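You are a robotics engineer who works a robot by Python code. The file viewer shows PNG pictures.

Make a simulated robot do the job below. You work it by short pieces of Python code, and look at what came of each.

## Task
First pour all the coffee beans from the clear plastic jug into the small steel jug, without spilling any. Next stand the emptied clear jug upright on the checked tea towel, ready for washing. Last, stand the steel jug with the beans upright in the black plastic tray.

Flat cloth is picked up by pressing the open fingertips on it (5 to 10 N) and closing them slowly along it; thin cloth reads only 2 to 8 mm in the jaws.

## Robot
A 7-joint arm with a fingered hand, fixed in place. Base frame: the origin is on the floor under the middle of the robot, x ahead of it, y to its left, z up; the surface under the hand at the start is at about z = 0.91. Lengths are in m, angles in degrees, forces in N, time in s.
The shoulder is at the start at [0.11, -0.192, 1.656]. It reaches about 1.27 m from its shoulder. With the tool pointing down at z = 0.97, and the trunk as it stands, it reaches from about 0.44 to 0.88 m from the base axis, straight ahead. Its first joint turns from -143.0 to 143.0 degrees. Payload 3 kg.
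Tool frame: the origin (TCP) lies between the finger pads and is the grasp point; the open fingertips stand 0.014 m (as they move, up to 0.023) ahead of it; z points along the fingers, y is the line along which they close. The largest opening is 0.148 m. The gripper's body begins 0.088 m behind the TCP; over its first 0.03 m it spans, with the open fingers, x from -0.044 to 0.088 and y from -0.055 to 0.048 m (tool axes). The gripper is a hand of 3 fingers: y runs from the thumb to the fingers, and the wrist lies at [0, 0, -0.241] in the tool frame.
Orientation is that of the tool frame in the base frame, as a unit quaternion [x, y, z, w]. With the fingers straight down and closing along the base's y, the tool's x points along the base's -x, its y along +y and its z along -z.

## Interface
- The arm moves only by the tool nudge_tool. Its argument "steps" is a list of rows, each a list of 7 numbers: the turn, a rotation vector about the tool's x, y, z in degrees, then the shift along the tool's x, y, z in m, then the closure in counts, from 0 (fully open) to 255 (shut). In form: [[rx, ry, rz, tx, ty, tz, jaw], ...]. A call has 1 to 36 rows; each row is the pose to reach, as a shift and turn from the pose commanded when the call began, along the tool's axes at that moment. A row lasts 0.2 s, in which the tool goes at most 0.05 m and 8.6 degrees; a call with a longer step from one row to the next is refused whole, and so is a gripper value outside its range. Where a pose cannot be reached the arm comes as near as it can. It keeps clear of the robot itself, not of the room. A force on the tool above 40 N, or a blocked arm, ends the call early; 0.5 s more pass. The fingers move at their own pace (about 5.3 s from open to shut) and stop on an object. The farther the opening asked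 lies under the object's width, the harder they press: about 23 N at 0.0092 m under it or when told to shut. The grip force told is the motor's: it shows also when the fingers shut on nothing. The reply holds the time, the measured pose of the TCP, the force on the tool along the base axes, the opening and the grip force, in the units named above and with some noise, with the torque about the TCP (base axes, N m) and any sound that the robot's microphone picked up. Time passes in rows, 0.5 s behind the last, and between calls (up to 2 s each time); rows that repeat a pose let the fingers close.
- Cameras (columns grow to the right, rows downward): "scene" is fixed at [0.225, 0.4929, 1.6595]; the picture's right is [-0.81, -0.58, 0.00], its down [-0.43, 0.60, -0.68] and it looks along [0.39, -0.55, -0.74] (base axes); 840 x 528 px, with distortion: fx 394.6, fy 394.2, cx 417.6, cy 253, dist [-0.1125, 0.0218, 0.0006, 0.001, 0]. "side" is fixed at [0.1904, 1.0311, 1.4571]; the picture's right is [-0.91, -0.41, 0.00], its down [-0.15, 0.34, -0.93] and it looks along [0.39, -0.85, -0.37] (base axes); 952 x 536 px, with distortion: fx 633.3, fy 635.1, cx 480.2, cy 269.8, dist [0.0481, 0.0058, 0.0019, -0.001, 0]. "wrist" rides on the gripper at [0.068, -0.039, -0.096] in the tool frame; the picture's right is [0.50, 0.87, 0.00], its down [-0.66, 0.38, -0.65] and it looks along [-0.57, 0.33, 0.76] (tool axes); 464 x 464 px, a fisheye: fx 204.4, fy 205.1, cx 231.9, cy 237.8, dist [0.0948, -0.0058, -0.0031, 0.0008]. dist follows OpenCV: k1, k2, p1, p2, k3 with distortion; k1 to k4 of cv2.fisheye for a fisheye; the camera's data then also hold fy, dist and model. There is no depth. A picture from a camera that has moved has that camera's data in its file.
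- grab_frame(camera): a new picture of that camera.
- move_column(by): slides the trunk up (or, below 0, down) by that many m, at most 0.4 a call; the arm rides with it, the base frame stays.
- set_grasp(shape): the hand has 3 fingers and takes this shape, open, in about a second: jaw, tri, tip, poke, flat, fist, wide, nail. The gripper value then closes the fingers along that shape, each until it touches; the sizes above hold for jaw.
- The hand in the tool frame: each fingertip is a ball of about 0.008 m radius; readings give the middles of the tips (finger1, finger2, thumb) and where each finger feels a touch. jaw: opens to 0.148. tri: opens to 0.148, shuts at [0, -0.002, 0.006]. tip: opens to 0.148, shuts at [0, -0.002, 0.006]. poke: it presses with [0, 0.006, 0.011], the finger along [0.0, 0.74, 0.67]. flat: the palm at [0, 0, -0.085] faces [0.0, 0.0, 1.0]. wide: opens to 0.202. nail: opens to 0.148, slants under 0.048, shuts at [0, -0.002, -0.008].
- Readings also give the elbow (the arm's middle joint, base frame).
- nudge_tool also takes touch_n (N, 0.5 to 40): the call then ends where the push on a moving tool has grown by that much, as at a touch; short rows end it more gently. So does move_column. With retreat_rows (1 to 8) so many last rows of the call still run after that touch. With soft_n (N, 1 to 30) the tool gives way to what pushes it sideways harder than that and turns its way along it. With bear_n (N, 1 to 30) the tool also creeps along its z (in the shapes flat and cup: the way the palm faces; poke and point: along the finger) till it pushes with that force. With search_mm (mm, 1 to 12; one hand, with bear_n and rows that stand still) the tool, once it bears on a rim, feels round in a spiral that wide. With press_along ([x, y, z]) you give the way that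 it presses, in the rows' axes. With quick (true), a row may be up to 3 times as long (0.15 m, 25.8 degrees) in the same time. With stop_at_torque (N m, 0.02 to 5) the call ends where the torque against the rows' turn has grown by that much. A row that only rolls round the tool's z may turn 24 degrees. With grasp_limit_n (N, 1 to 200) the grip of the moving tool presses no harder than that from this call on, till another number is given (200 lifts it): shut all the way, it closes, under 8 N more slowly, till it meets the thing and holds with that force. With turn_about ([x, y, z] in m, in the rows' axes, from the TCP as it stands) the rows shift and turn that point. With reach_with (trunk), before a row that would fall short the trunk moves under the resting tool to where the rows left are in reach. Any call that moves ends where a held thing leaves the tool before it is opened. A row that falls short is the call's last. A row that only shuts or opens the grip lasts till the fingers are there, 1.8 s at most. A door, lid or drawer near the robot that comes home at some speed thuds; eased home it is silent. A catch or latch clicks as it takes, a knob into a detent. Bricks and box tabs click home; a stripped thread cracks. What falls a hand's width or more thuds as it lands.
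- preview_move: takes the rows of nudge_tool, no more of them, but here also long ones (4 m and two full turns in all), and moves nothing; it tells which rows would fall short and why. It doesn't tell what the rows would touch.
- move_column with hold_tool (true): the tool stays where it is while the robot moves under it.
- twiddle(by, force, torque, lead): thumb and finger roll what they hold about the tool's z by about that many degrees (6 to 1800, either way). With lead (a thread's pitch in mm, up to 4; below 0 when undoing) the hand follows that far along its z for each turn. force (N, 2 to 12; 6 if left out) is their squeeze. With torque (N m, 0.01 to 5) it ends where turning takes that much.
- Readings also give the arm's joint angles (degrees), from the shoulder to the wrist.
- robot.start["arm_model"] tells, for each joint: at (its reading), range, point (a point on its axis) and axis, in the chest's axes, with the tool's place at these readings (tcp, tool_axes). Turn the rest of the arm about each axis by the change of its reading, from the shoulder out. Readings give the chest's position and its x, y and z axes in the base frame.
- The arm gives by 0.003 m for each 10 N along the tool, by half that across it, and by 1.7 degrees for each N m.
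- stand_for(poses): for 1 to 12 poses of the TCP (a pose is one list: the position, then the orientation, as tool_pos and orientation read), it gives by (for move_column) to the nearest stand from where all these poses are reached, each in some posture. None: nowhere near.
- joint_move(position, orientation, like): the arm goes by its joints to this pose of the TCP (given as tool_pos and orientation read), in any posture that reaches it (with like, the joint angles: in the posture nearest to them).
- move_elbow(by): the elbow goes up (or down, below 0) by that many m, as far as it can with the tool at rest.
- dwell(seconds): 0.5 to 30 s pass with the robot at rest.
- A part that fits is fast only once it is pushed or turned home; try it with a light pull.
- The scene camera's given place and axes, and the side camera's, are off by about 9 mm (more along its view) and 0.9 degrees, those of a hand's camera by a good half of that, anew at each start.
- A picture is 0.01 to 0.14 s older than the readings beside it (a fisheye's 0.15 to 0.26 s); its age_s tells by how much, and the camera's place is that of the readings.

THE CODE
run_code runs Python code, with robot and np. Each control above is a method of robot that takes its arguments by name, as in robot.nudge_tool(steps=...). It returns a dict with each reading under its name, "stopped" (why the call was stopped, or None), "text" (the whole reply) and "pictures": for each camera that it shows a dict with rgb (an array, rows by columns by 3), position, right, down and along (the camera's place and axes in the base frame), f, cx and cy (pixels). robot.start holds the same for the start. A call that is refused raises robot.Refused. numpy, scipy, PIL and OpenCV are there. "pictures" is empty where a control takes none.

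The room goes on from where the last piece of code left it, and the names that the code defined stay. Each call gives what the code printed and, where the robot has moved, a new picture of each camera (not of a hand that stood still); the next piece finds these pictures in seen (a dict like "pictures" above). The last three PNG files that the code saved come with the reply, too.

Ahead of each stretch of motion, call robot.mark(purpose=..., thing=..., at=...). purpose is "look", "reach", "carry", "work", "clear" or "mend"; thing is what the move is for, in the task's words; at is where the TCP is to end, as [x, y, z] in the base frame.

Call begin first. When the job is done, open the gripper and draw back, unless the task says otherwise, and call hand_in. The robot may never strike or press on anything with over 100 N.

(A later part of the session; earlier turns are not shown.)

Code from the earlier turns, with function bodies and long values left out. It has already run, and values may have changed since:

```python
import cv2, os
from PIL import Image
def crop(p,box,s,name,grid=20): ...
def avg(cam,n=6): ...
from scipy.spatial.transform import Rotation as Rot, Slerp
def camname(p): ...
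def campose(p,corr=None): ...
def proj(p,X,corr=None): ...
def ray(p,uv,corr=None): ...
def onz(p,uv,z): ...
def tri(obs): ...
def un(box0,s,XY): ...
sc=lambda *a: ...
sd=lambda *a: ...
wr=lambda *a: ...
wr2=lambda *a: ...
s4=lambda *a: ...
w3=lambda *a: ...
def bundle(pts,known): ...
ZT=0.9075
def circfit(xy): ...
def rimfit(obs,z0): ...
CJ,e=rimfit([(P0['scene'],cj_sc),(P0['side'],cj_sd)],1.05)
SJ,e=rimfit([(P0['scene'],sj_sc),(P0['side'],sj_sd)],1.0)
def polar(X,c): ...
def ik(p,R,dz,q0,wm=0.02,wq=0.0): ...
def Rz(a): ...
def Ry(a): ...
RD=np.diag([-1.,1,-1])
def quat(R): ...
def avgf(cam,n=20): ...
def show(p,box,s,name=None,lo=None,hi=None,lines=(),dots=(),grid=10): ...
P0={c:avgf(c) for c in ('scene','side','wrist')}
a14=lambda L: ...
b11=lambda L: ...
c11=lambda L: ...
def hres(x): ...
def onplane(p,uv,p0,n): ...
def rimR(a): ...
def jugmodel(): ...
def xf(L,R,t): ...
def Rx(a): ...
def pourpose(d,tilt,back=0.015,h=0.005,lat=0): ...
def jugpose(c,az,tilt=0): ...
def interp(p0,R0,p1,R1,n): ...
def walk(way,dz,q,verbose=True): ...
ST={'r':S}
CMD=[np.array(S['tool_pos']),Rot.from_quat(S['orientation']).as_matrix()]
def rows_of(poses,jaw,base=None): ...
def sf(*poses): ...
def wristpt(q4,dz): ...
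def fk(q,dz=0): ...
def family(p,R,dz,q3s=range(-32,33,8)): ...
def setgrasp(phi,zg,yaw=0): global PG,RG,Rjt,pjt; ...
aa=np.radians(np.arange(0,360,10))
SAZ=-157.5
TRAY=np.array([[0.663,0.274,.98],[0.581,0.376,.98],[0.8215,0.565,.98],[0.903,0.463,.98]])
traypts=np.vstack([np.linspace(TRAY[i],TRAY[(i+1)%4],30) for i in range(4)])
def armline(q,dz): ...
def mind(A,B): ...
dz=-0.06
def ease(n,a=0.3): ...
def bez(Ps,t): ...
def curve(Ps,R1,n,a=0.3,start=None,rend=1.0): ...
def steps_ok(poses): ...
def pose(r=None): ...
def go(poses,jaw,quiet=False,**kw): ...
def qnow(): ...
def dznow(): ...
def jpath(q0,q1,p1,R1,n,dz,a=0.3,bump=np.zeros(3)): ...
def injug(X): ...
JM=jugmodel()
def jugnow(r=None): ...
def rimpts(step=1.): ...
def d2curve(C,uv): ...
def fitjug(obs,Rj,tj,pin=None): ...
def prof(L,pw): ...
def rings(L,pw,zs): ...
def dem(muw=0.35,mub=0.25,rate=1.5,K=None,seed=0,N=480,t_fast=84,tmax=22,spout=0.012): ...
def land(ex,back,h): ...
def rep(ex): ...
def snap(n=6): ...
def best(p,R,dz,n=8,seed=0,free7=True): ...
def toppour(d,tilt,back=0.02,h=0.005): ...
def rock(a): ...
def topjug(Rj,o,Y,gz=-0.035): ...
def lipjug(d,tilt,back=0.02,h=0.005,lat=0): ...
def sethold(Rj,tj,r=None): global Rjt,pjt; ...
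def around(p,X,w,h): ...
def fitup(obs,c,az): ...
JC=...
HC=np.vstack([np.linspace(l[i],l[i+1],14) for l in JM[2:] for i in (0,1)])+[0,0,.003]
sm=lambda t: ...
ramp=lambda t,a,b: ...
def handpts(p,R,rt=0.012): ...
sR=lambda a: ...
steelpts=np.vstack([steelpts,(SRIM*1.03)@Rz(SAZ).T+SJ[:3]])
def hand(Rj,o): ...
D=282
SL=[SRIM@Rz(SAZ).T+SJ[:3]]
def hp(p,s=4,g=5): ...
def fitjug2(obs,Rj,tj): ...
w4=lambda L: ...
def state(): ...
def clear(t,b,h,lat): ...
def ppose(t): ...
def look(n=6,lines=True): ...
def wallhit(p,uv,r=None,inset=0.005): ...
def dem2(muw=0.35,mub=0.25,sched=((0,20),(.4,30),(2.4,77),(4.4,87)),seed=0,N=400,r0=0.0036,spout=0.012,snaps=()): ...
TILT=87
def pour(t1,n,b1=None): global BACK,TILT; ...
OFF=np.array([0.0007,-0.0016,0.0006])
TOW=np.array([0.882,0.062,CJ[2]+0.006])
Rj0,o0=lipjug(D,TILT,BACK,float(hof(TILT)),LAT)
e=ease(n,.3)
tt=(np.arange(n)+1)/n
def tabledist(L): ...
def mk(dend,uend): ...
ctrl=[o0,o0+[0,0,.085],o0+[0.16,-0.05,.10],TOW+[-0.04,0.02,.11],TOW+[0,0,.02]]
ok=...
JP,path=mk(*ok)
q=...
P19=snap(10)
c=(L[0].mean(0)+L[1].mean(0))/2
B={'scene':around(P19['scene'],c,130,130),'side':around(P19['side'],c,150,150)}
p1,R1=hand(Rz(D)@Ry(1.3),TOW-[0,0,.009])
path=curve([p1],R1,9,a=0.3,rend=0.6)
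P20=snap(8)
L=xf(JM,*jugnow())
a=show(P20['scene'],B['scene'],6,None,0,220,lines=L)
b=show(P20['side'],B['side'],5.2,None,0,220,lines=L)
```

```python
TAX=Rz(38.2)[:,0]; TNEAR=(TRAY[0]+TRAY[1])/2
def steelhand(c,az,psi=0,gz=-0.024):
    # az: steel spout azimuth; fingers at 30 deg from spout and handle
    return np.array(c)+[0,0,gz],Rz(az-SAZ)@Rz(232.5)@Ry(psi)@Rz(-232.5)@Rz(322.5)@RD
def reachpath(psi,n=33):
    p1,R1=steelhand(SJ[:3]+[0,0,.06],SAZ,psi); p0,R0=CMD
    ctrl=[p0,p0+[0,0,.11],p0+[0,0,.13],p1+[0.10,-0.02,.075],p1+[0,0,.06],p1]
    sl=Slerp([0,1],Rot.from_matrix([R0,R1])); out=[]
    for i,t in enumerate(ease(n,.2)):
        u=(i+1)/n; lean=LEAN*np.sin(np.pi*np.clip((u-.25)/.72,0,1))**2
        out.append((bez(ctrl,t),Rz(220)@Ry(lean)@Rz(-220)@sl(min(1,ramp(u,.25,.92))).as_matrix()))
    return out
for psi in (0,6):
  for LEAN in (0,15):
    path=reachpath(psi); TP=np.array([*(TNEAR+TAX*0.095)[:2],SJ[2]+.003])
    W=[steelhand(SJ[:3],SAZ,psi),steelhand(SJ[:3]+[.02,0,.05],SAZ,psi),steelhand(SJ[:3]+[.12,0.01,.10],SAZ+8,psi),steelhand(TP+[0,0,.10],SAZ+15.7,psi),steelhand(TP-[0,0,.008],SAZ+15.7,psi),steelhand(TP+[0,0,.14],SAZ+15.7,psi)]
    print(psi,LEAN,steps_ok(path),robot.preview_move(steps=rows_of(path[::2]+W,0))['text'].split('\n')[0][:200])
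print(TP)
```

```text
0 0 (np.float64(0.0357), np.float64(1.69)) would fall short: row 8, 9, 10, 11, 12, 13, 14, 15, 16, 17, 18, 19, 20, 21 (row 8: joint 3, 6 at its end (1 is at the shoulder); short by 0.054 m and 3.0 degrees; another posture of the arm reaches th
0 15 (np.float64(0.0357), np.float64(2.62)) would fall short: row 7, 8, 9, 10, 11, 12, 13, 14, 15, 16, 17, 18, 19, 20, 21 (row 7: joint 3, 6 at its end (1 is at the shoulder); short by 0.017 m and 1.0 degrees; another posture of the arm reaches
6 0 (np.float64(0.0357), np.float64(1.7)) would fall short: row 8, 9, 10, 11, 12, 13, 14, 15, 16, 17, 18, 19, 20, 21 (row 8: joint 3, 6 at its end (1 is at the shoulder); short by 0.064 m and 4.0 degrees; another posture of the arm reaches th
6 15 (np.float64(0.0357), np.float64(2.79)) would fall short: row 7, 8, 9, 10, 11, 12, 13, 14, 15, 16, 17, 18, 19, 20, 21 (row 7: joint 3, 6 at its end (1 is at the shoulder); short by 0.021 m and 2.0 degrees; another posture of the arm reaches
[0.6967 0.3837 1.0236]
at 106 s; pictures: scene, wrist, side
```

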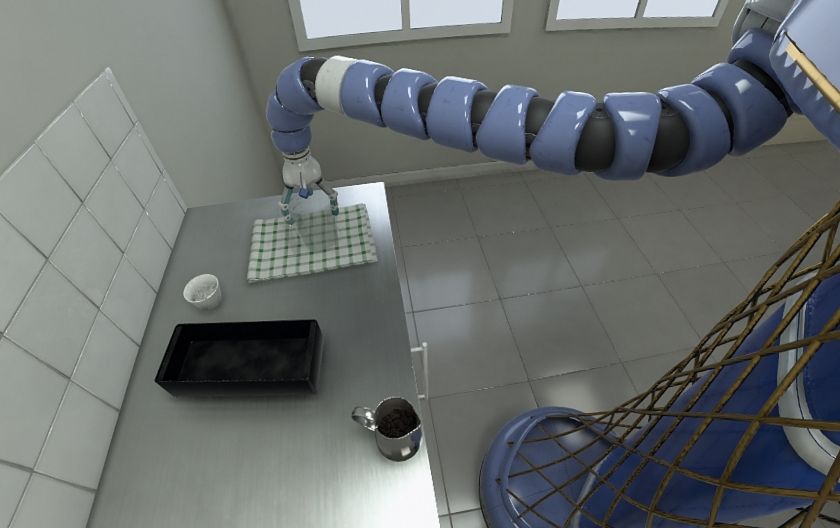

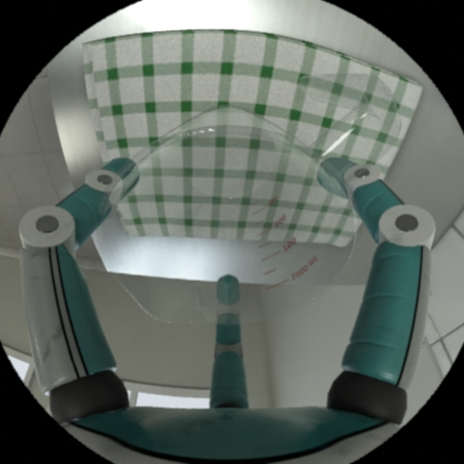

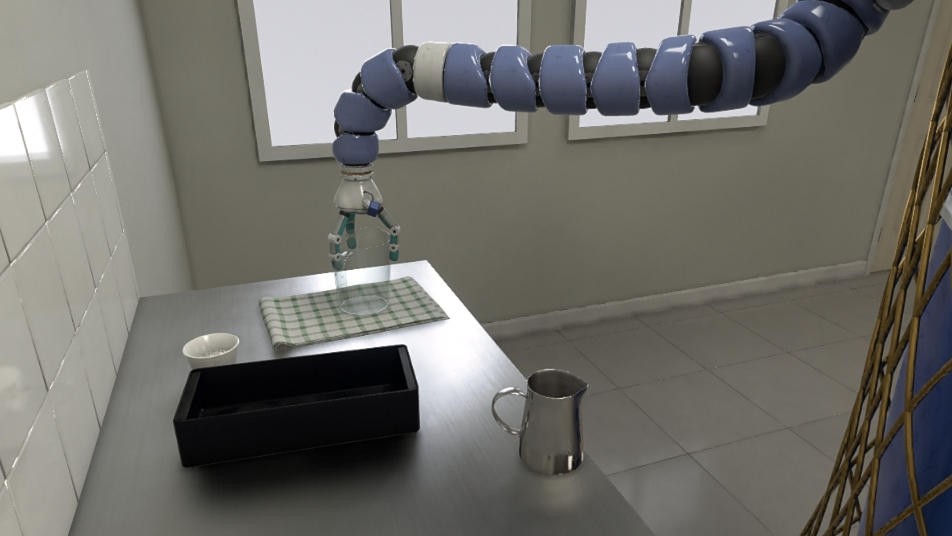

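```python
TP=np.array([*(TNEAR+TAX*0.085)[:2],SJ[2]+.003])
def lstq(p,R,dz_):
    out=[]
    for q0 in ([-60,15,0,20,0,-35,0],[-90,15,28,15,40,-35,-20],[-90,33,30,-12,-20,-15,0]):
        q,e_=ik(p,R,dz_,np.array(q0,float),wm=0.01); out.append((round(e_,2),q.round(0)[1:6].tolist()))
    return [o for o in out if o[0]<0.005][:3] or min(o[0] for o in out)
for dz_ in (-0.06,0.03,0.11):
    for psi in (0,8,16):
        print(dz_,psi)
        print('   grasp',lstq(*steelhand(SJ[:3],SAZ,psi),dz_)); print('   above',lstq(*steelhand(SJ[:3]+[0,0,.05],SAZ,psi),dz_))
        print('   mid',lstq(*steelhand(SJ[:3]+[0.11,0,.09],SAZ,psi),dz_)); print('   tray',lstq(*steelhand(TP,SAZ,psi),dz_))
```

```text
-0.06 0
   grasp 0.06
   above 0.31
   mid 0.45
   tray [(np.float64(0.0), [27.0, 15.0, 3.0, 5.0, -31.0]), (np.float64(0.0), [28.0, 15.0, 0.0, 2.0, -29.0]), (np.float64(0.0), [28.0, 15.0, 0.0, 2.0, -29.0])]
-0.06 8
   grasp [(np.float64(0.0), [9.0, -30.0, 27.0, -66.0, -39.0]), (np.float64(0.0), [9.0, 32.0, 27.0, 66.0, -39.0])]
   above [(np.float64(0.0), [10.0, -35.0, 27.0, -77.0, -39.0])]
   mid 0.16
   tray [(np.float64(0.0), [20.0, 12.0, 13.0, 14.0, -35.0]), (np.float64(0.0), [24.0, 26.0, 4.0, 16.0, -29.0]), (np.float64(0.0), [27.0, 26.0, 1.0, 10.0, -27.0])]
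-0.06 16
   grasp [(np.float64(0.0), [7.0, -29.0, 30.0, -64.0, -37.0]), (np.float64(0.0), [7.0, 29.0, 30.0, 60.0, -38.0])]
   above [(np.float64(0.0), [9.0, -30.0, 30.0, -70.0, -38.0]), (np.float64(0.0), [9.0, 32.0, 30.0, 68.0, -39.0])]
   mid [(np.float64(0.0), [12.0, 32.0, 27.0, 66.0, -39.0]), (np.float64(0.0), [12.0, 32.0, 27.0, 66.0, -39.0])]
   tray [(np.float64(0.0), [17.0, 18.0, 16.0, 26.0, -34.0]), (np.float64(0.0), [17.0, 22.0, 14.0, 30.0, -33.0]), (np.float64(0.0), [30.0, 34.0, -3.0, 8.0, -21.0])]
0.03 0
   grasp [(np.float64(0.0), [8.0, -28.0, 22.0, -56.0, -38.0]), (np.float64(0.0), [8.0, 28.0, 22.0, 55.0, -38.0])]
   above [(np.float64(0.0), [9.0, -32.0, 23.0, -65.0, -39.0]), (np.float64(0.0), [9.0, 32.0, 23.0, 65.0, -39.0])]
   mid [(np.float64(0.0), [12.0, 35.0, 17.0, 58.0, -39.0]), (np.float64(0.0), [12.0, 35.0, 17.0, 58.0, -39.0])]
   tray 0.02
0.03 8
   grasp [(np.float64(0.0), [7.0, -27.0, 25.0, -56.0, -36.0]), (np.float64(0.0), [7.0, 27.0, 25.0, 53.0, -37.0])]
   above [(np.float64(0.0), [8.0, -29.0, 26.0, -61.0, -38.0]), (np.float64(0.0), [8.0, 29.0, 27.0, 59.0, -38.0])]
   mid [(np.float64(0.0), [11.0, 28.0, 23.0, 54.0, -39.0]), (np.float64(0.0), [11.0, 28.0, 23.0, 54.0, -39.0])]
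   tray [(np.float64(0.0), [20.0, 9.0, 10.0, 11.0, -31.0]), (np.float64(0.0), [24.0, 20.0, 1.0, 14.0, -25.0]), (np.float64(0.0), [25.0, 20.0, 0.0, 12.0, -24.0])]
0.03 16
   grasp [(np.float64(0.0), [5.0, -26.0, 28.0, -53.0, -34.0]), (np.float64(0.0), [5.0, 26.0, 28.0, 48.0, -35.0])]
   above [(np.float64(0.0), [6.0, -28.0, 29.0, -59.0, -36.0]), (np.float64(0.0), [6.0, 28.0, 29.0, 55.0, -37.0])]
   mid [(np.float64(0.0), [9.0, 27.0, 26.0, 53.0, -37.0]), (np.float64(0.0), [9.0, 27.0, 26.0, 53.0, -37.0])]
   tray [(np.float64(0.0), [16.0, 12.0, 14.0, 18.0, -30.0]), (np.float64(0.0), [17.0, 19.0, 12.0, 26.0, -29.0]), (np.float64(0.0), [27.0, 27.0, -4.0, 15.0, -18.0])]
0.11 0
   grasp [(np.float64(0.0), [7.0, -25.0, 20.0, -48.0, -35.0]), (np.float64(0.0), [8.0, 24.0, 20.0, 46.0, -35.0]), (np.float64(0.0), [34.0, 34.0, -16.0, -22.0, -10.0])]
   above [(np.float64(0.0), [8.0, -27.0, 22.0, -53.0, -37.0]), (np.float64(0.0), [8.0, 27.0, 22.0, 52.0, -37.0])]
   mid [(np.float64(0.0), [12.0, 26.0, 18.0, 45.0, -38.0]), (np.float64(0.0), [12.0, 26.0, 18.0, 45.0, -38.0]), (np.float64(0.0), [36.0, 35.0, -13.0, -25.0, -16.0])]
   tray 0.23
0.11 8
   grasp [(np.float64(0.0), [6.0, -20.0, 24.0, -39.0, -34.0]), (np.float64(0.0), [6.0, 24.0, 23.0, 44.0, -34.0])]
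   above [(np.float64(0.0), [6.0, -26.0, 24.0, -52.0, -35.0]), (np.float64(0.0), [6.0, 26.0, 25.0, 49.0, -36.0])]
   mid [(np.float64(0.0), [9.0, 26.0, 22.0, 47.0, -36.0]), (np.float64(0.0), [9.0, 26.0, 22.0, 47.0, -36.0])]
   tray [(np.float64(0.0), [23.0, -6.0, 2.0, -4.0, -23.0]), (np.float64(0.0), [23.0, 7.0, 1.0, 7.0, -22.0]), (np.float64(0.0), [23.0, 7.0, 1.0, 7.0, -22.0])]
0.11 16
   grasp [(np.float64(0.0), [4.0, -18.0, 26.0, -36.0, -32.0]), (np.float64(0.0), [4.0, 23.0, 25.0, 38.0, -32.0])]
   above [(np.float64(0.0), [5.0, -23.0, 27.0, -47.0, -33.0]), (np.float64(0.0), [4.0, 25.0, 27.0, 44.0, -34.0])]
   mid [(np.float64(0.0), [8.0, 23.0, 25.0, 42.0, -35.0]), (np.float64(0.0), [7.0, 25.0, 24.0, 45.0, -34.0])]
   tray [(np.float64(0.0), [17.0, 6.0, 10.0, 10.0, -26.0]), (np.float64(0.0), [18.0, 16.0, 7.0, 22.0, -24.0]), (np.float64(0.0), [25.0, 20.0, -4.0, 19.0, -16.0])]
at 106 s; pictures: none, as the robot has not moved
```

```python
PSI=7; RISE=0.13; TP=np.array([*(TNEAR+TAX*0.092)[:2],SJ[2]+.003])
def reachpath(p0,R0,n=28):
    p1,R1=steelhand(SJ[:3]+[0,0,.055],SAZ,PSI)
    return curve([p0+[-0.12,0.09,0.0],p1+[0.05,0.0,.06],p1],R1,n,a=0.3,start=(p0,R0),rend=0.7)
W=[steelhand(SJ[:3],SAZ,PSI),steelhand(SJ[:3]+[.02,0,.05],SAZ,PSI),steelhand(SJ[:3]+[.12,0.01,.10],SAZ+8,PSI),steelhand(TP+[0,0,.10],SAZ+15.7,PSI),steelhand(TP-[0,0,.008],SAZ+15.7,PSI),steelhand(TP+[0,0,.14],SAZ+15.7,PSI)]
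pa=reachpath(CMD[0]+[0,0,RISE],CMD[1])
pv=robot.preview_move(steps=rows_of([(p-[0,0,RISE],R) for p,R in pa+W],0))['text']; print(pv)
if pv.startswith('every'):
    robot.mark(purpose='clear',thing='clear plastic jug',at=(CMD[0]+[0,0,RISE]).round(4).tolist())
    r=go([tuple(CMD)],5)
    r=robot.move_column(by=RISE); ST['r']=r; print(r['text']); CMD[0]=CMD[0]+[0,0,RISE]
```

```text
every row is in reach
fingertips at the last pose, as now bent (base frame): [[0.656, 0.43, 1.007], [0.755, 0.39, 1.006], [0.672, 0.324, 0.995]]
time_s: 107.6
tool_pos: [0.885, 0.0641, 1.03]
orientation: [0.559, 0.829, 0.006, 0.015]
ft_force: [-0.2, 0.3, -0.2]
mean force: [0.2, 0.06, -0.06]
torque: [0.01, 0.05, 0.01]
gripper_width: 0.1465
grasp_force: 0.0
shape: jaw
fingertips: [[0.0698, 0.0405, 0.006], [-0.0692, 0.0407, 0.0055], [0.0003, -0.081, 0.0051]]
joint angles: [-47.3, 27.6, 19.3, 2.5, 3.9, -30.8, -12.8]
elbow: [0.6159, 0.0269, 1.3667]
joints allow a turn about the tool's z of: [180.0, -170.0]
trunk travel left (down, up): [-0.714, 0.176]
chest position: [0.0035, 0.001, 1.5111]
chest axes: [[1.0, 0.0, -0.0022], [0.0, 1.0, 0.0003], [0.0022, -0.0003, 1.0]]
stopped None err mm [-0.2  0.   0.1] deg [-0.16 -0.03 -0.  ]
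time_s: 109.7
tool_pos: [0.884, 0.0637, 1.1585]
orientation: [0.559, 0.829, 0.006, 0.015]
ft_force: [-0.3, -0.3, 0.2]
torque: [0.01, 0.02, -0.03]
gripper_width: 0.1454
grasp_force: 0.2
shape: jaw
fingertips: [[0.0698, 0.0405, 0.006], [-0.0692, 0.0407, 0.0055], [0.0, -0.0798, 0.0061]]
joint angles: [-47.3, 27.6, 19.4, 2.4, 3.8, -30.7, -12.9]
elbow: [0.6167, 0.0231, 1.4947]
trunk travel left (down, up): [-0.844, 0.046]
chest position: [0.0042, -0.0008, 1.6403]
chest axes: [[1.0, 0.0, -0.0022], [0.0, 1.0, 0.0003], [0.0022, -0.0003, 1.0]]
at 110 s; pictures: scene, wrist, side
```

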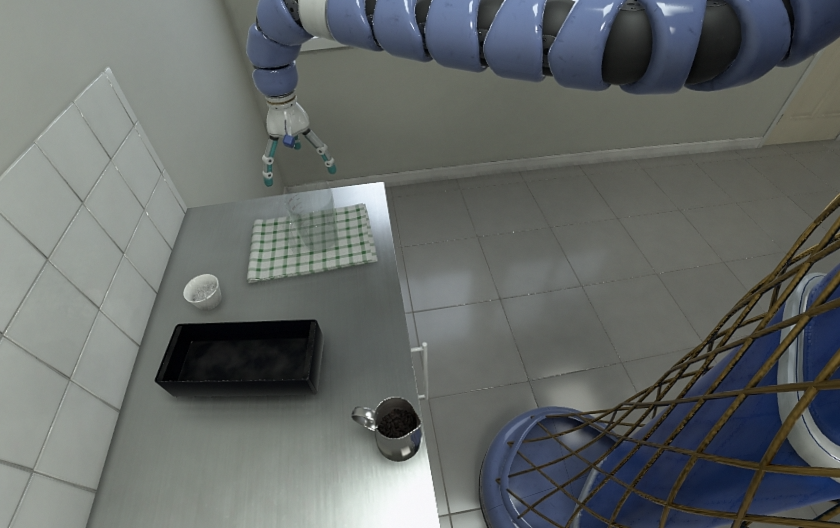

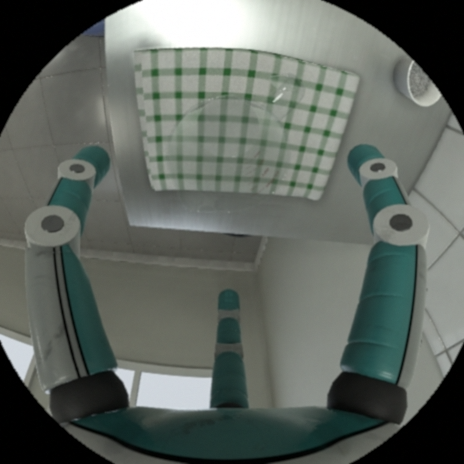

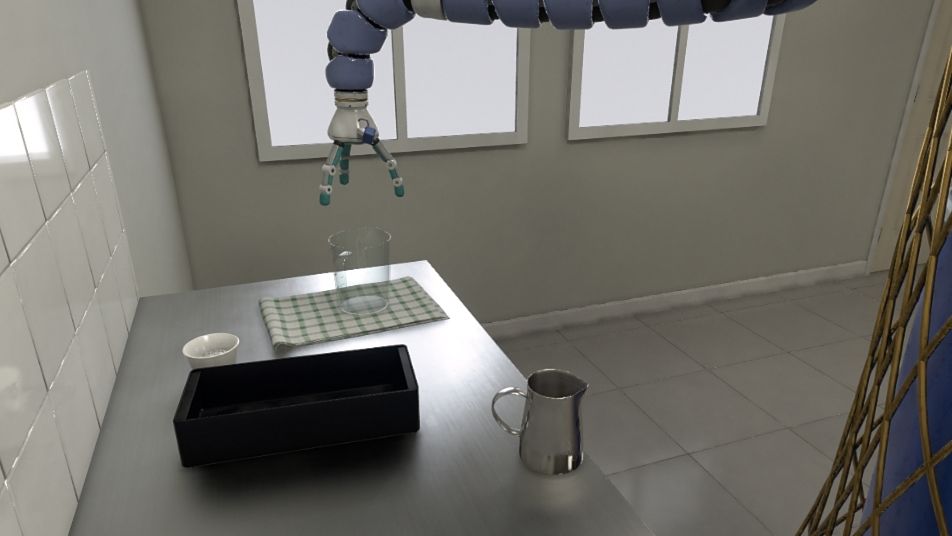

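```python
dz=dznow(); Ps,Rs=steelhand(SJ[:3],SAZ,PSI); Ps=Ps-Rs[:,2]*0.006*np.array([1,1,0]); Psc=Ps+[0.0005,-0.001,0]
p0=CMD[0]
path=curve([p0+[-0.2,0.13,0.0],Psc+[0.0,0,.16],Psc+[0,0,.12],Psc+[0,0,.06],Psc],Rs,32,a=0.3,rend=0.5)
jaw=np.minimum(76,5+np.arange(32)*4)
print(steps_ok(path),[(mind(handpts(p_,R_,.06),steelpts)-.0095).round(3).item() for p_,R_ in path[14:]])
pv=robot.preview_move(steps=rows_of(path,jaw))['text']; print(pv)
if pv.startswith('every') and steps_ok(path)[0]<0.05 and min(mind(handpts(p_,R_,.06),steelpts)-.0095 for p_,R_ in path)>0.008:
    robot.mark(purpose='reach',thing='small steel jug',at=Ps.round(4).tolist())
    r=go(path,jaw)
    P21=snap(6); show(P21['wrist'],(60,60,420,360),3,'a.png',0,255,lines=SL,grid=20)
```

```text
(np.float64(0.0454), np.float64(2.48)) [0.101, 0.093, 0.082, 0.072, 0.062, 0.053, 0.044, 0.035, 0.027, 0.019, 0.014, 0.014, 0.013, 0.015, 0.013, 0.013, 0.012, 0.012]
every row is in reach
fingertips at the last pose, as now bent (base frame): [[0.365, 0.417, 0.995], [0.475, 0.333, 0.995], [0.347, 0.28, 0.981]]
time_s: 118.4
tool_pos: [0.3945, 0.3439, 0.9967]
orientation: [0.322, 0.945, 0.057, 0.018]
ft_force: [0.5, 0.5, 0.5]
torque: [0.03, 0.01, 0.0]
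gripper_width: 0.1044
grasp_force: 0.0
shape: jaw
fingertips: [[0.0515, 0.0303, 0.0059], [-0.0522, 0.0299, 0.006], [0.0006, -0.0601, 0.0063]]
joint angles: [-87.0, 5.7, 29.5, 23.0, 55.6, -34.2, 35.6]
elbow: [0.3666, 0.0519, 1.2734]
joints allow a turn about the tool's z of: [140.0, -200.0]
trunk travel left (down, up): [-0.844, 0.046]
chest position: [0.0023, -0.0004, 1.6412]
chest axes: [[1.0, 0.0, -0.0009], [0.0, 1.0, 0.0001], [0.0009, -0.0001, 1.0]]
stopped None err mm [-0.8  0.4  0.1] deg [-0.02  0.21 -0.12]
at 118 s; pictures: scene, wrist, side, a.png
```

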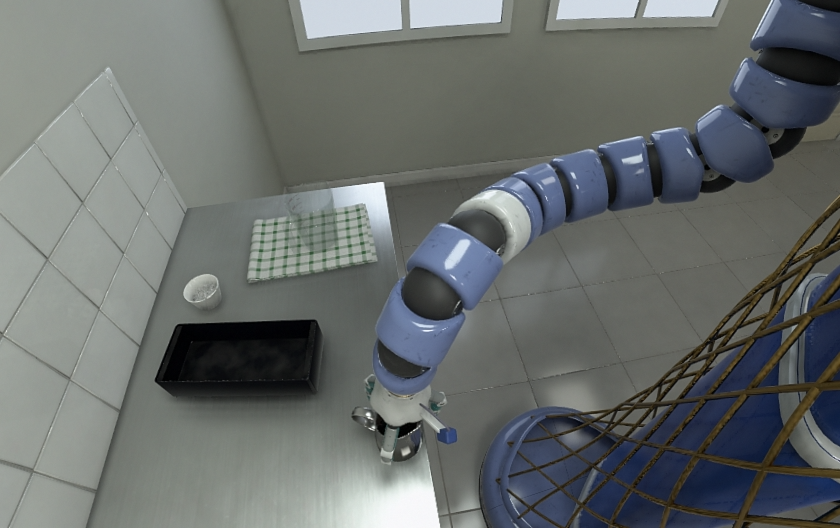

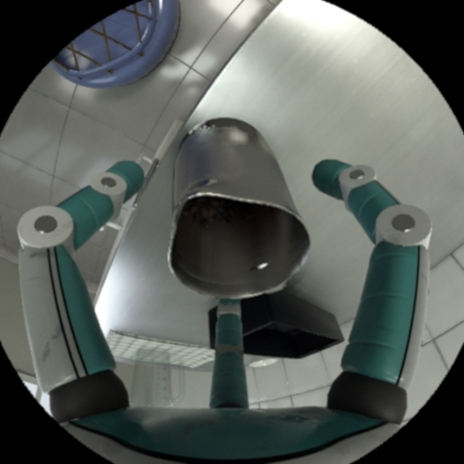

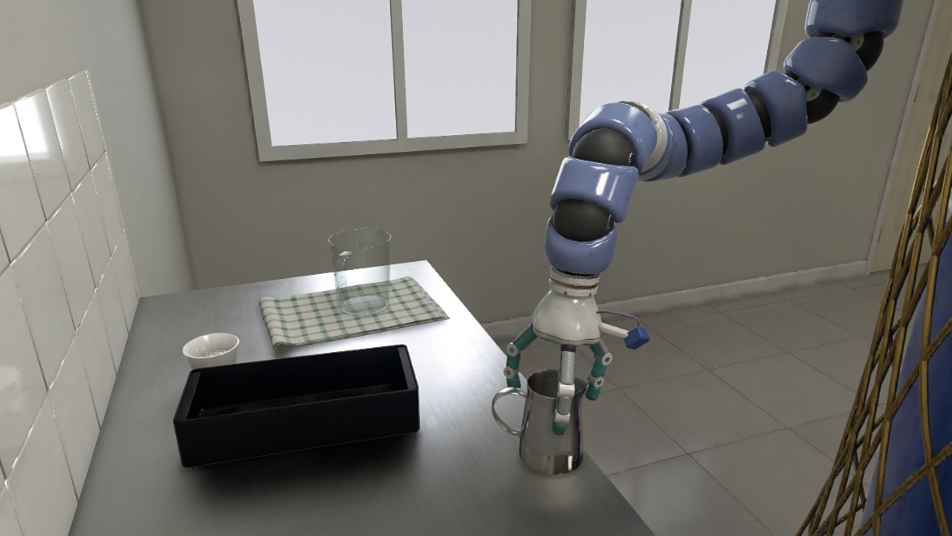

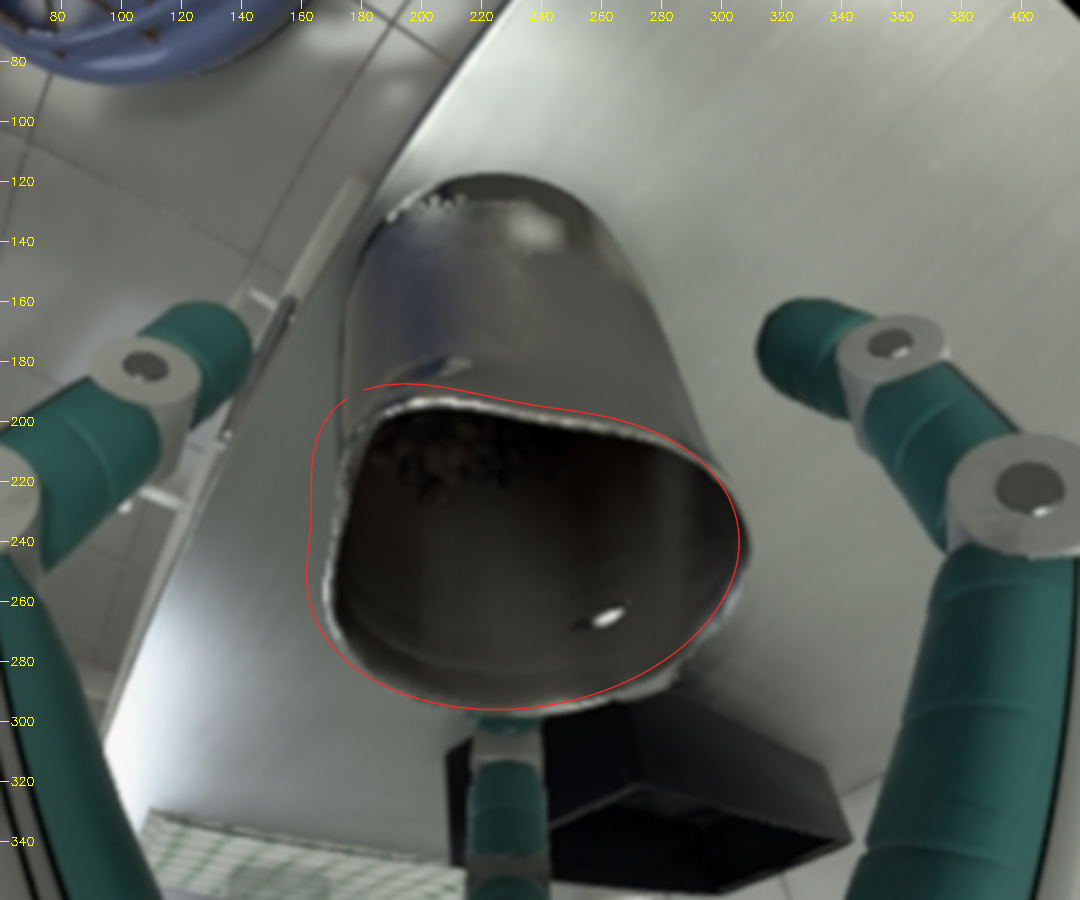

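```python
Pc=CMD[0]+[0.001,0.002,0]
path=curve([Pc],Rs,4); path+=[path[-1]]
robot.mark(purpose='reach',thing='small steel jug',at=Pc.round(4).tolist())
r=go(path,[86,96,106,116,156],grasp_limit_n=20); S22=r
PE=np.array([*TP[:2],Pc[2]+0.003]); RE=Rz(15.7)@Rs
path=curve([Pc+[0,0,.10],Pc+[0.04,0.005,.14],PE+[-0.01,-0.003,.16],PE+[0,0,.13],PE+[0,0,.08],PE+[0,0,.018]],RE,28,a=0.25,rend=0.6)
sp=np.vstack([steelpts,np.c_[SJ[0]+.042*np.cos(aa),SJ[1]+.042*np.sin(aa),0*aa+ZT]]); sp_t=(sp-Pc)@Rs
tr=np.vstack([traypts,np.linspace(TRAY[0],TRAY[1],30)+TAX*0.016]); tr=np.vstack([tr-[0,0,k] for k in (0,.02,.04)])
print(steps_ok(path),[(mind(sp_t@R_.T+p_,tr)).round(3).item() for p_,R_ in path]); print([round(p_[2]-Pc[2],3).item() for p_,_ in path])
print('hand-tray',mind(handpts(PE,RE,.045),tr)-.009,mind(handpts(PE,RE,.056),tr)-.009)
print(robot.preview_move(steps=rows_of(path+[(PE-[0,0,.008],RE)],156))['text'])
```

```text
time_s: 120.8
tool_pos: [0.3975, 0.3434, 0.9972]
orientation: [0.322, 0.945, 0.056, 0.018]
ft_force: [-0.3, 0.6, 0.6]
torque: [-0.05, 0.01, 0.03]
gripper_width: 0.07
grasp_force: 20.1
shape: jaw
fingertips: [[0.0365, 0.022, 0.0059], [-0.036, 0.0206, 0.0053], [0.0004, -0.0416, 0.0054]]
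touch: [[0.0327, 0.02, 0.0064], [-0.0314, 0.0182, 0.0053], [0.0011, -0.0382, 0.0064]]
joint angles: [-87.2, 5.7, 29.5, 22.9, 55.4, -34.2, 35.3]
elbow: [0.3636, 0.0549, 1.2722]
joints allow a turn about the tool's z of: [150.0, -200.0]
trunk travel left (down, up): [-0.844, 0.046]
chest position: [0.0024, -0.0004, 1.6411]
chest axes: [[1.0, 0.0, -0.001], [0.0, 1.0, 0.0001], [0.001, -0.0001, 1.0]]
stopped None err mm [ 1.2 -2.1  0.6] deg [-0.13  0.25 -0.12]
(np.float64(0.0264), np.float64(1.14)) [0.112, 0.113, 0.115, 0.116, 0.115, 0.113, 0.111, 0.095, 0.079, 0.064, 0.056, 0.057, 0.06, 0.06, 0.058, 0.055, 0.05, 0.044, 0.037, 0.03, 0.025, 0.023, 0.024, 0.023, 0.023, 0.023, 0.024, 0.024]
[0.003, 0.011, 0.024, 0.039, 0.056, 0.073, 0.088, 0.1, 0.111, 0.119, 0.126, 0.13, 0.132, 0.132, 0.131, 0.127, 0.122, 0.115, 0.107, 0.096, 0.085, 0.072, 0.06, 0.047, 0.036, 0.028, 0.023, 0.021]
hand-tray 0.017670181452229435 0.011328174029336833
every row is in reach
fingertips at the last pose, as now bent (base frame): [[0.669, 0.416, 0.988], [0.736, 0.386, 0.988], [0.679, 0.343, 0.981]]
at 121 s; pictures: scene, wrist, side
```

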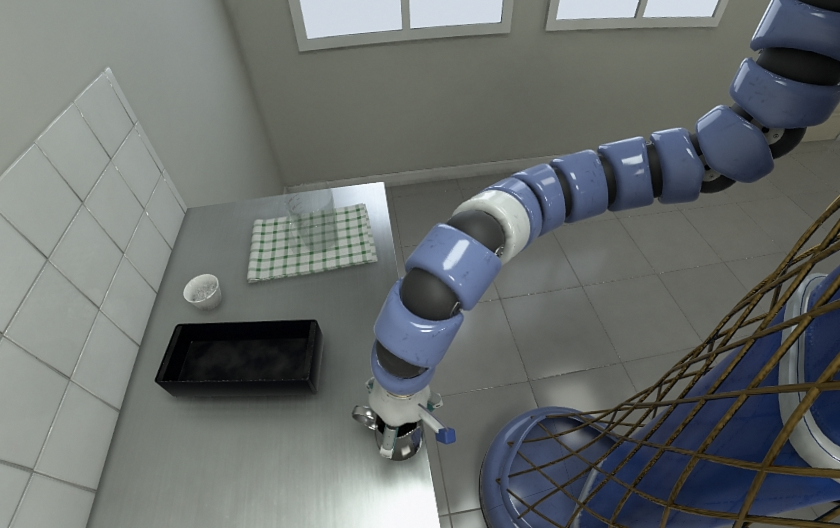

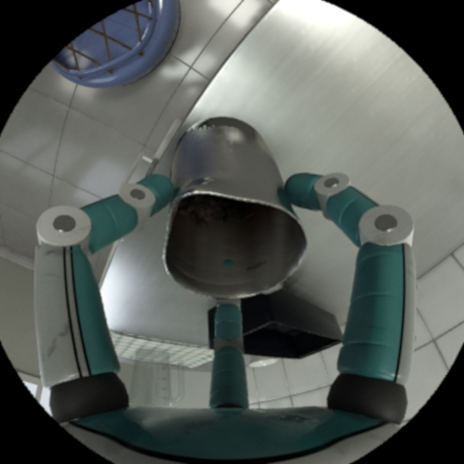

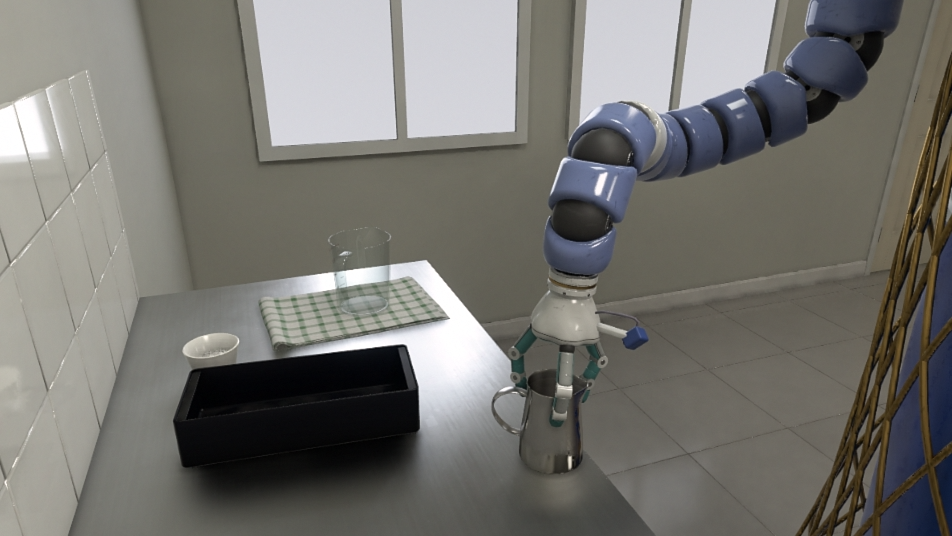

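```python
P22=snap(8); TL=[np.vstack([traypts,traypts[:1]]),np.c_[PE[0]+.042*np.cos(aa),PE[1]+.042*np.sin(aa),0*aa+.98]]
show(P22['scene'],(145,305,335,410),6,'a.png',0,90,lines=TL,grid=20)
show(P22['side'],(165,330,435,480),4.5,'b.png',0,90,lines=TL,grid=20)
```

```text
at 121 s; pictures: a.png, b.png
```

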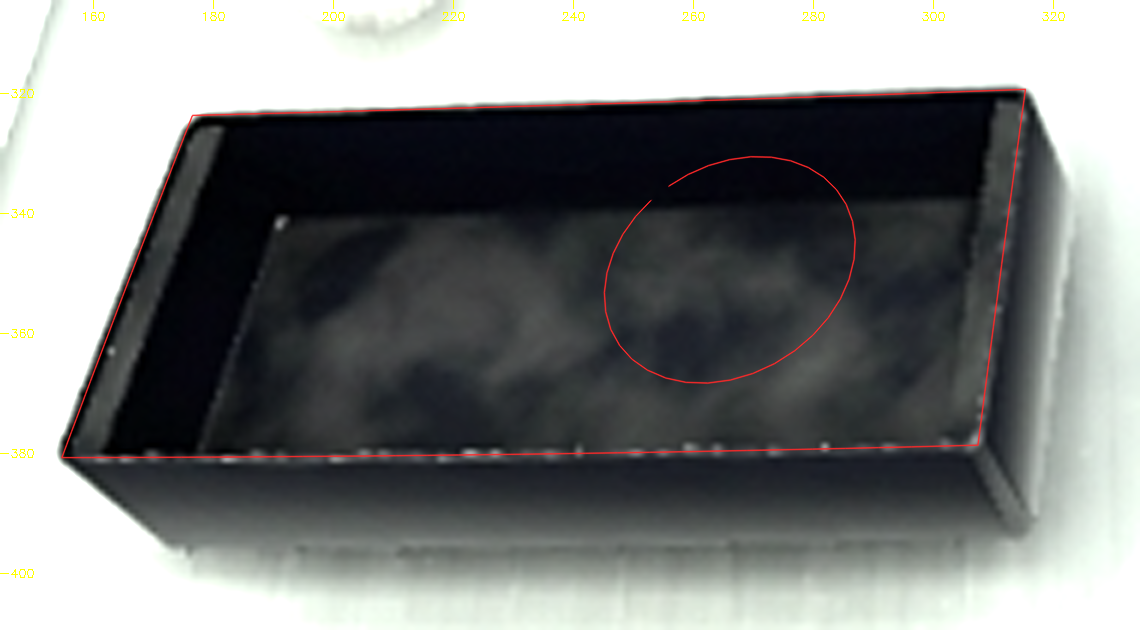

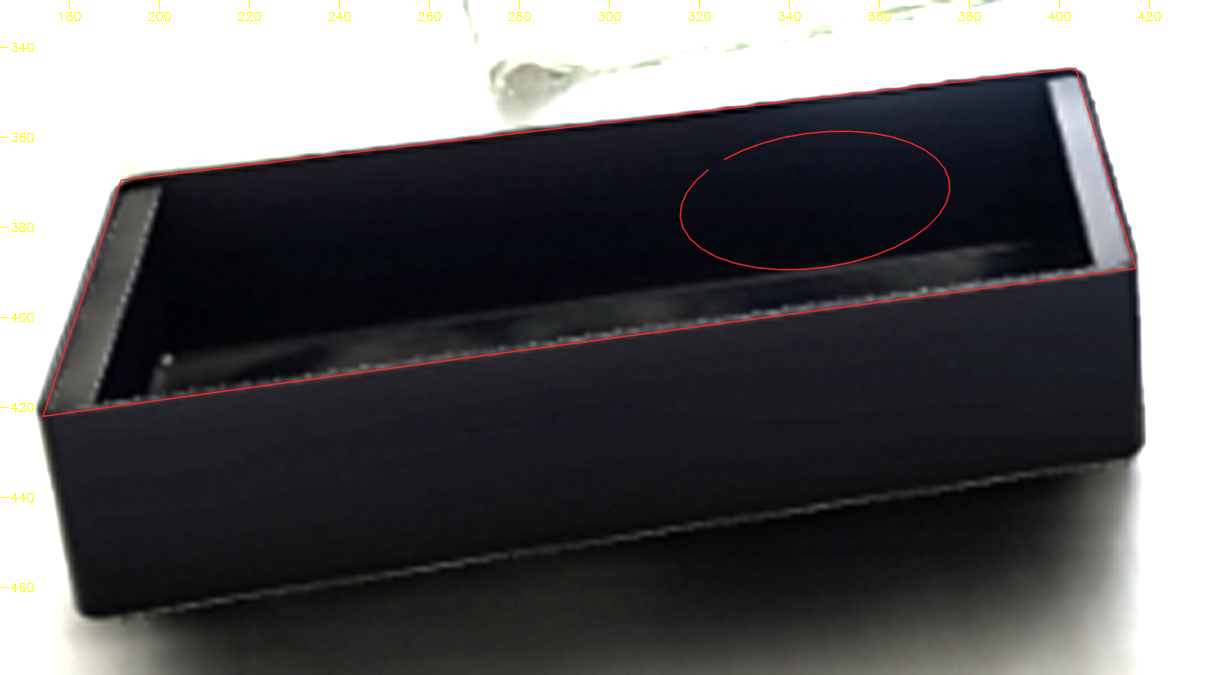

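```python
print('tray floor corner',tri([(P22['scene'],un((145,305),6,(281,222))),(P22['side'],un((165,330),4.5,(167,359)))]))
robot.mark(purpose='carry',thing='small steel jug',at=PE.round(4).tolist())
r=go(path,156)
if not r['stopped'] and abs(r['gripper_width']-0.07)<0.004 and r['ft_force'][2]<0:
    r=go(curve([PE-[0,0,.007]],RE,8,a=0.3),156,touch_n=3.5)
    print(pose()[0]-Pc)
```

```text
tray floor corner (array([0.8942, 0.4648, 0.9161]), [array([-0., -0.]), array([0., 0.])])
time_s: 127.7
tool_pos: [0.6955, 0.3826, 1.0175]
orientation: [0.189, 0.98, 0.057, 0.011]
ft_force: [0.5, -0.3, -2.4]
torque: [0.03, -0.01, 0.0]
gripper_width: 0.07
grasp_force: 20.2
shape: jaw
fingertips: [[0.0365, 0.022, 0.0059], [-0.0359, 0.0206, 0.0045], [0.0004, -0.0416, 0.0054]]
touch: [[0.0334, 0.0199, 0.0059], [-0.0318, 0.0191, 0.0047], [0.0005, -0.0367, 0.0057]]
joint angles: [-63.4, 24.3, 13.2, 1.3, 11.3, -24.7, -32.2]
elbow: [0.4842, 0.1994, 1.3951]
joints allow a turn about the tool's z of: [200.0, -150.0]
trunk travel left (down, up): [-0.844, 0.046]
chest position: [0.0026, 0.0006, 1.6409]
chest axes: [[1.0, 0.0, -0.0018], [0.0, 1.0, -0.0005], [0.0018, 0.0005, 1.0]]
stopped None err mm [ 1.2  0.7 -0.1] deg [-0.32  0.13 -0.03]
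time_s: 129.7
tool_pos: [0.694, 0.3808, 1.0012]
orientation: [0.19, 0.98, 0.057, 0.011]
ft_force: [-0.4, 0.5, -0.9]
torque: [-0.01, 0.02, 0.0]
gripper_width: 0.0699
grasp_force: 20.6
shape: jaw
fingertips: [[0.0365, 0.022, 0.0059], [-0.0359, 0.0206, 0.0045], [0.0004, -0.0416, 0.0054]]
touch: [[0.0333, 0.0198, 0.0063], [-0.0324, 0.0188, 0.0055], [0.0013, -0.0363, 0.0057]]
joint angles: [-59.0, 24.4, 10.3, 0.8, 9.6, -23.8, -31.2]
elbow: [0.4899, 0.1979, 1.3887]
joints allow a turn about the tool's z of: [200.0, -150.0]
trunk travel left (down, up): [-0.844, 0.046]
chest position: [0.0023, 0.0006, 1.6408]
chest axes: [[1.0, 0.0, -0.0017], [0.0, 1.0, -0.0005], [0.0017, 0.0005, 1.0]]
stopped in row 7: the force on the tool changed by as much as was asked; the commanded pose now lies on the row's line, as far along as the tool got
stopped stopped in row 7: the force on the tool changed by as much as was asked; the commanded pose now lies on the row's line, as far along as the tool got err mm [-0.3 -1.1  8.6] deg [-0.32  0.13 -0.14]
[0.2977 0.0353 0.0046]
at 130 s; pictures: scene, wrist, side
```

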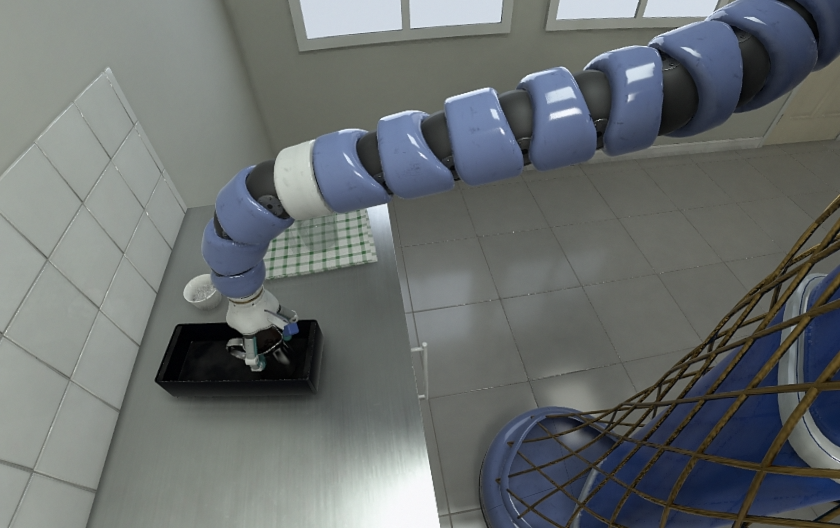

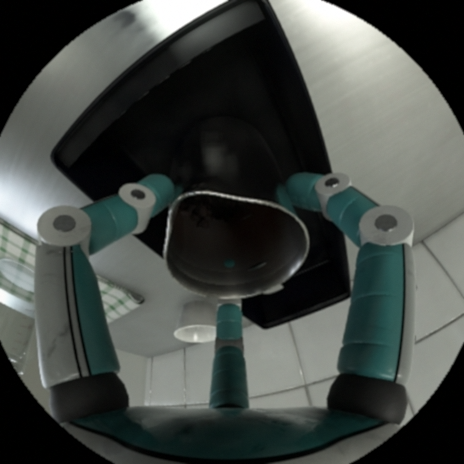

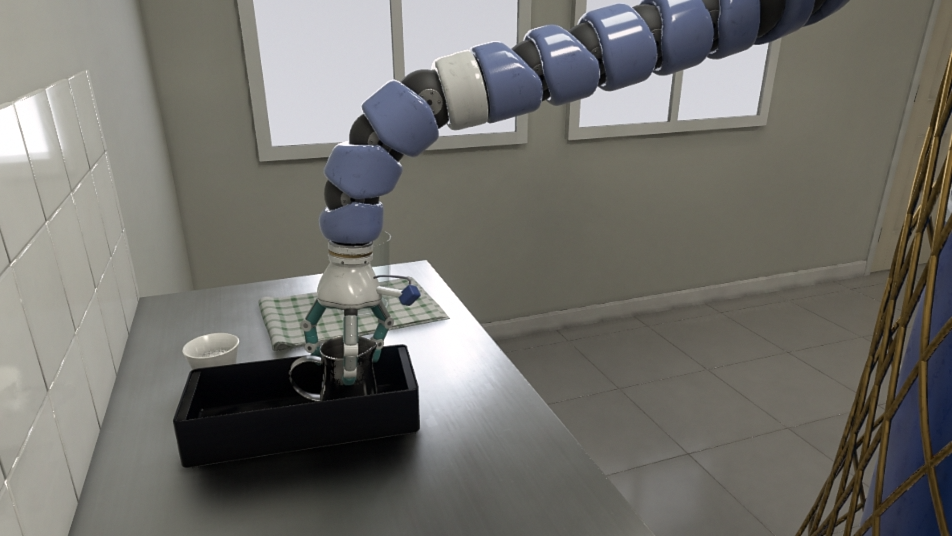

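```python
p0,R0=CMD; p1=p0+[0,0,.19]
path=[(p0,R0)]+curve([p1],R0,13,a=0.4)
jaw=[88]+[88,88,88,80,70,60,50,40,30,20,10,0,0]
pv=robot.preview_move(steps=rows_of(path,jaw))['text']; print(pv)
if pv.startswith('every'):
    robot.mark(purpose='clear',thing='small steel jug',at=p1.round(4).tolist())
    r=go(path,jaw)
    P23=snap(10)
    show(P23['wrist'],(90,20,380,290),4,'a.png',0,130,grid=0)
    show(P23['side'],(160,200,470,480),3.5,'b.png',0,220,lines=TL[:1],grid=0)
    a=cv2.GaussianBlur(P0['scene']['f32'].mean(2),(0,0),.8); b=cv2.GaussianBlur(P23['scene']['f32'].mean(2),(0,0),.8); d_=b-a; d_-=cv2.GaussianBlur(d_,(0,0),6)
    Image.fromarray(cv2.resize(np.clip(128+d_*6,0,255).astype(np.uint8),None,fx=1.7,fy=1.7)).save('c.png')
```

```text
every row is in reach
fingertips at the last pose, as now bent (base frame): [[0.668, 0.415, 1.187], [0.736, 0.387, 1.188], [0.679, 0.342, 1.18]]
time_s: 133.9
tool_pos: [0.6949, 0.3809, 1.1903]
orientation: [0.19, 0.98, 0.058, 0.011]
ft_force: [-0.1, -0.3, -0.7]
torque: [0.04, -0.01, 0.06]
gripper_width: 0.1456
grasp_force: 0.0
shape: jaw
fingertips: [[0.0709, 0.0415, 0.0056], [-0.0712, 0.041, 0.006], [0.0002, -0.0826, 0.005]]
joint angles: [-80.3, 26.4, 25.3, 4.6, 12.5, -31.9, -35.6]
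elbow: [0.4578, 0.2085, 1.4925]
joints allow a turn about the tool's z of: [210.0, -140.0]
trunk travel left (down, up): [-0.844, 0.046]
chest position: [0.0026, 0.0011, 1.6409]
chest axes: [[1.0, 0.0, -0.0015], [0.0, 1.0, -0.0005], [0.0015, 0.0005, 1.0]]
stopped None err mm [ 0.9  0.1 -0.9] deg [ 0.11 -0.02  0.  ]
at 134 s; pictures: scene, wrist, side, a.png, b.png, c.png
```

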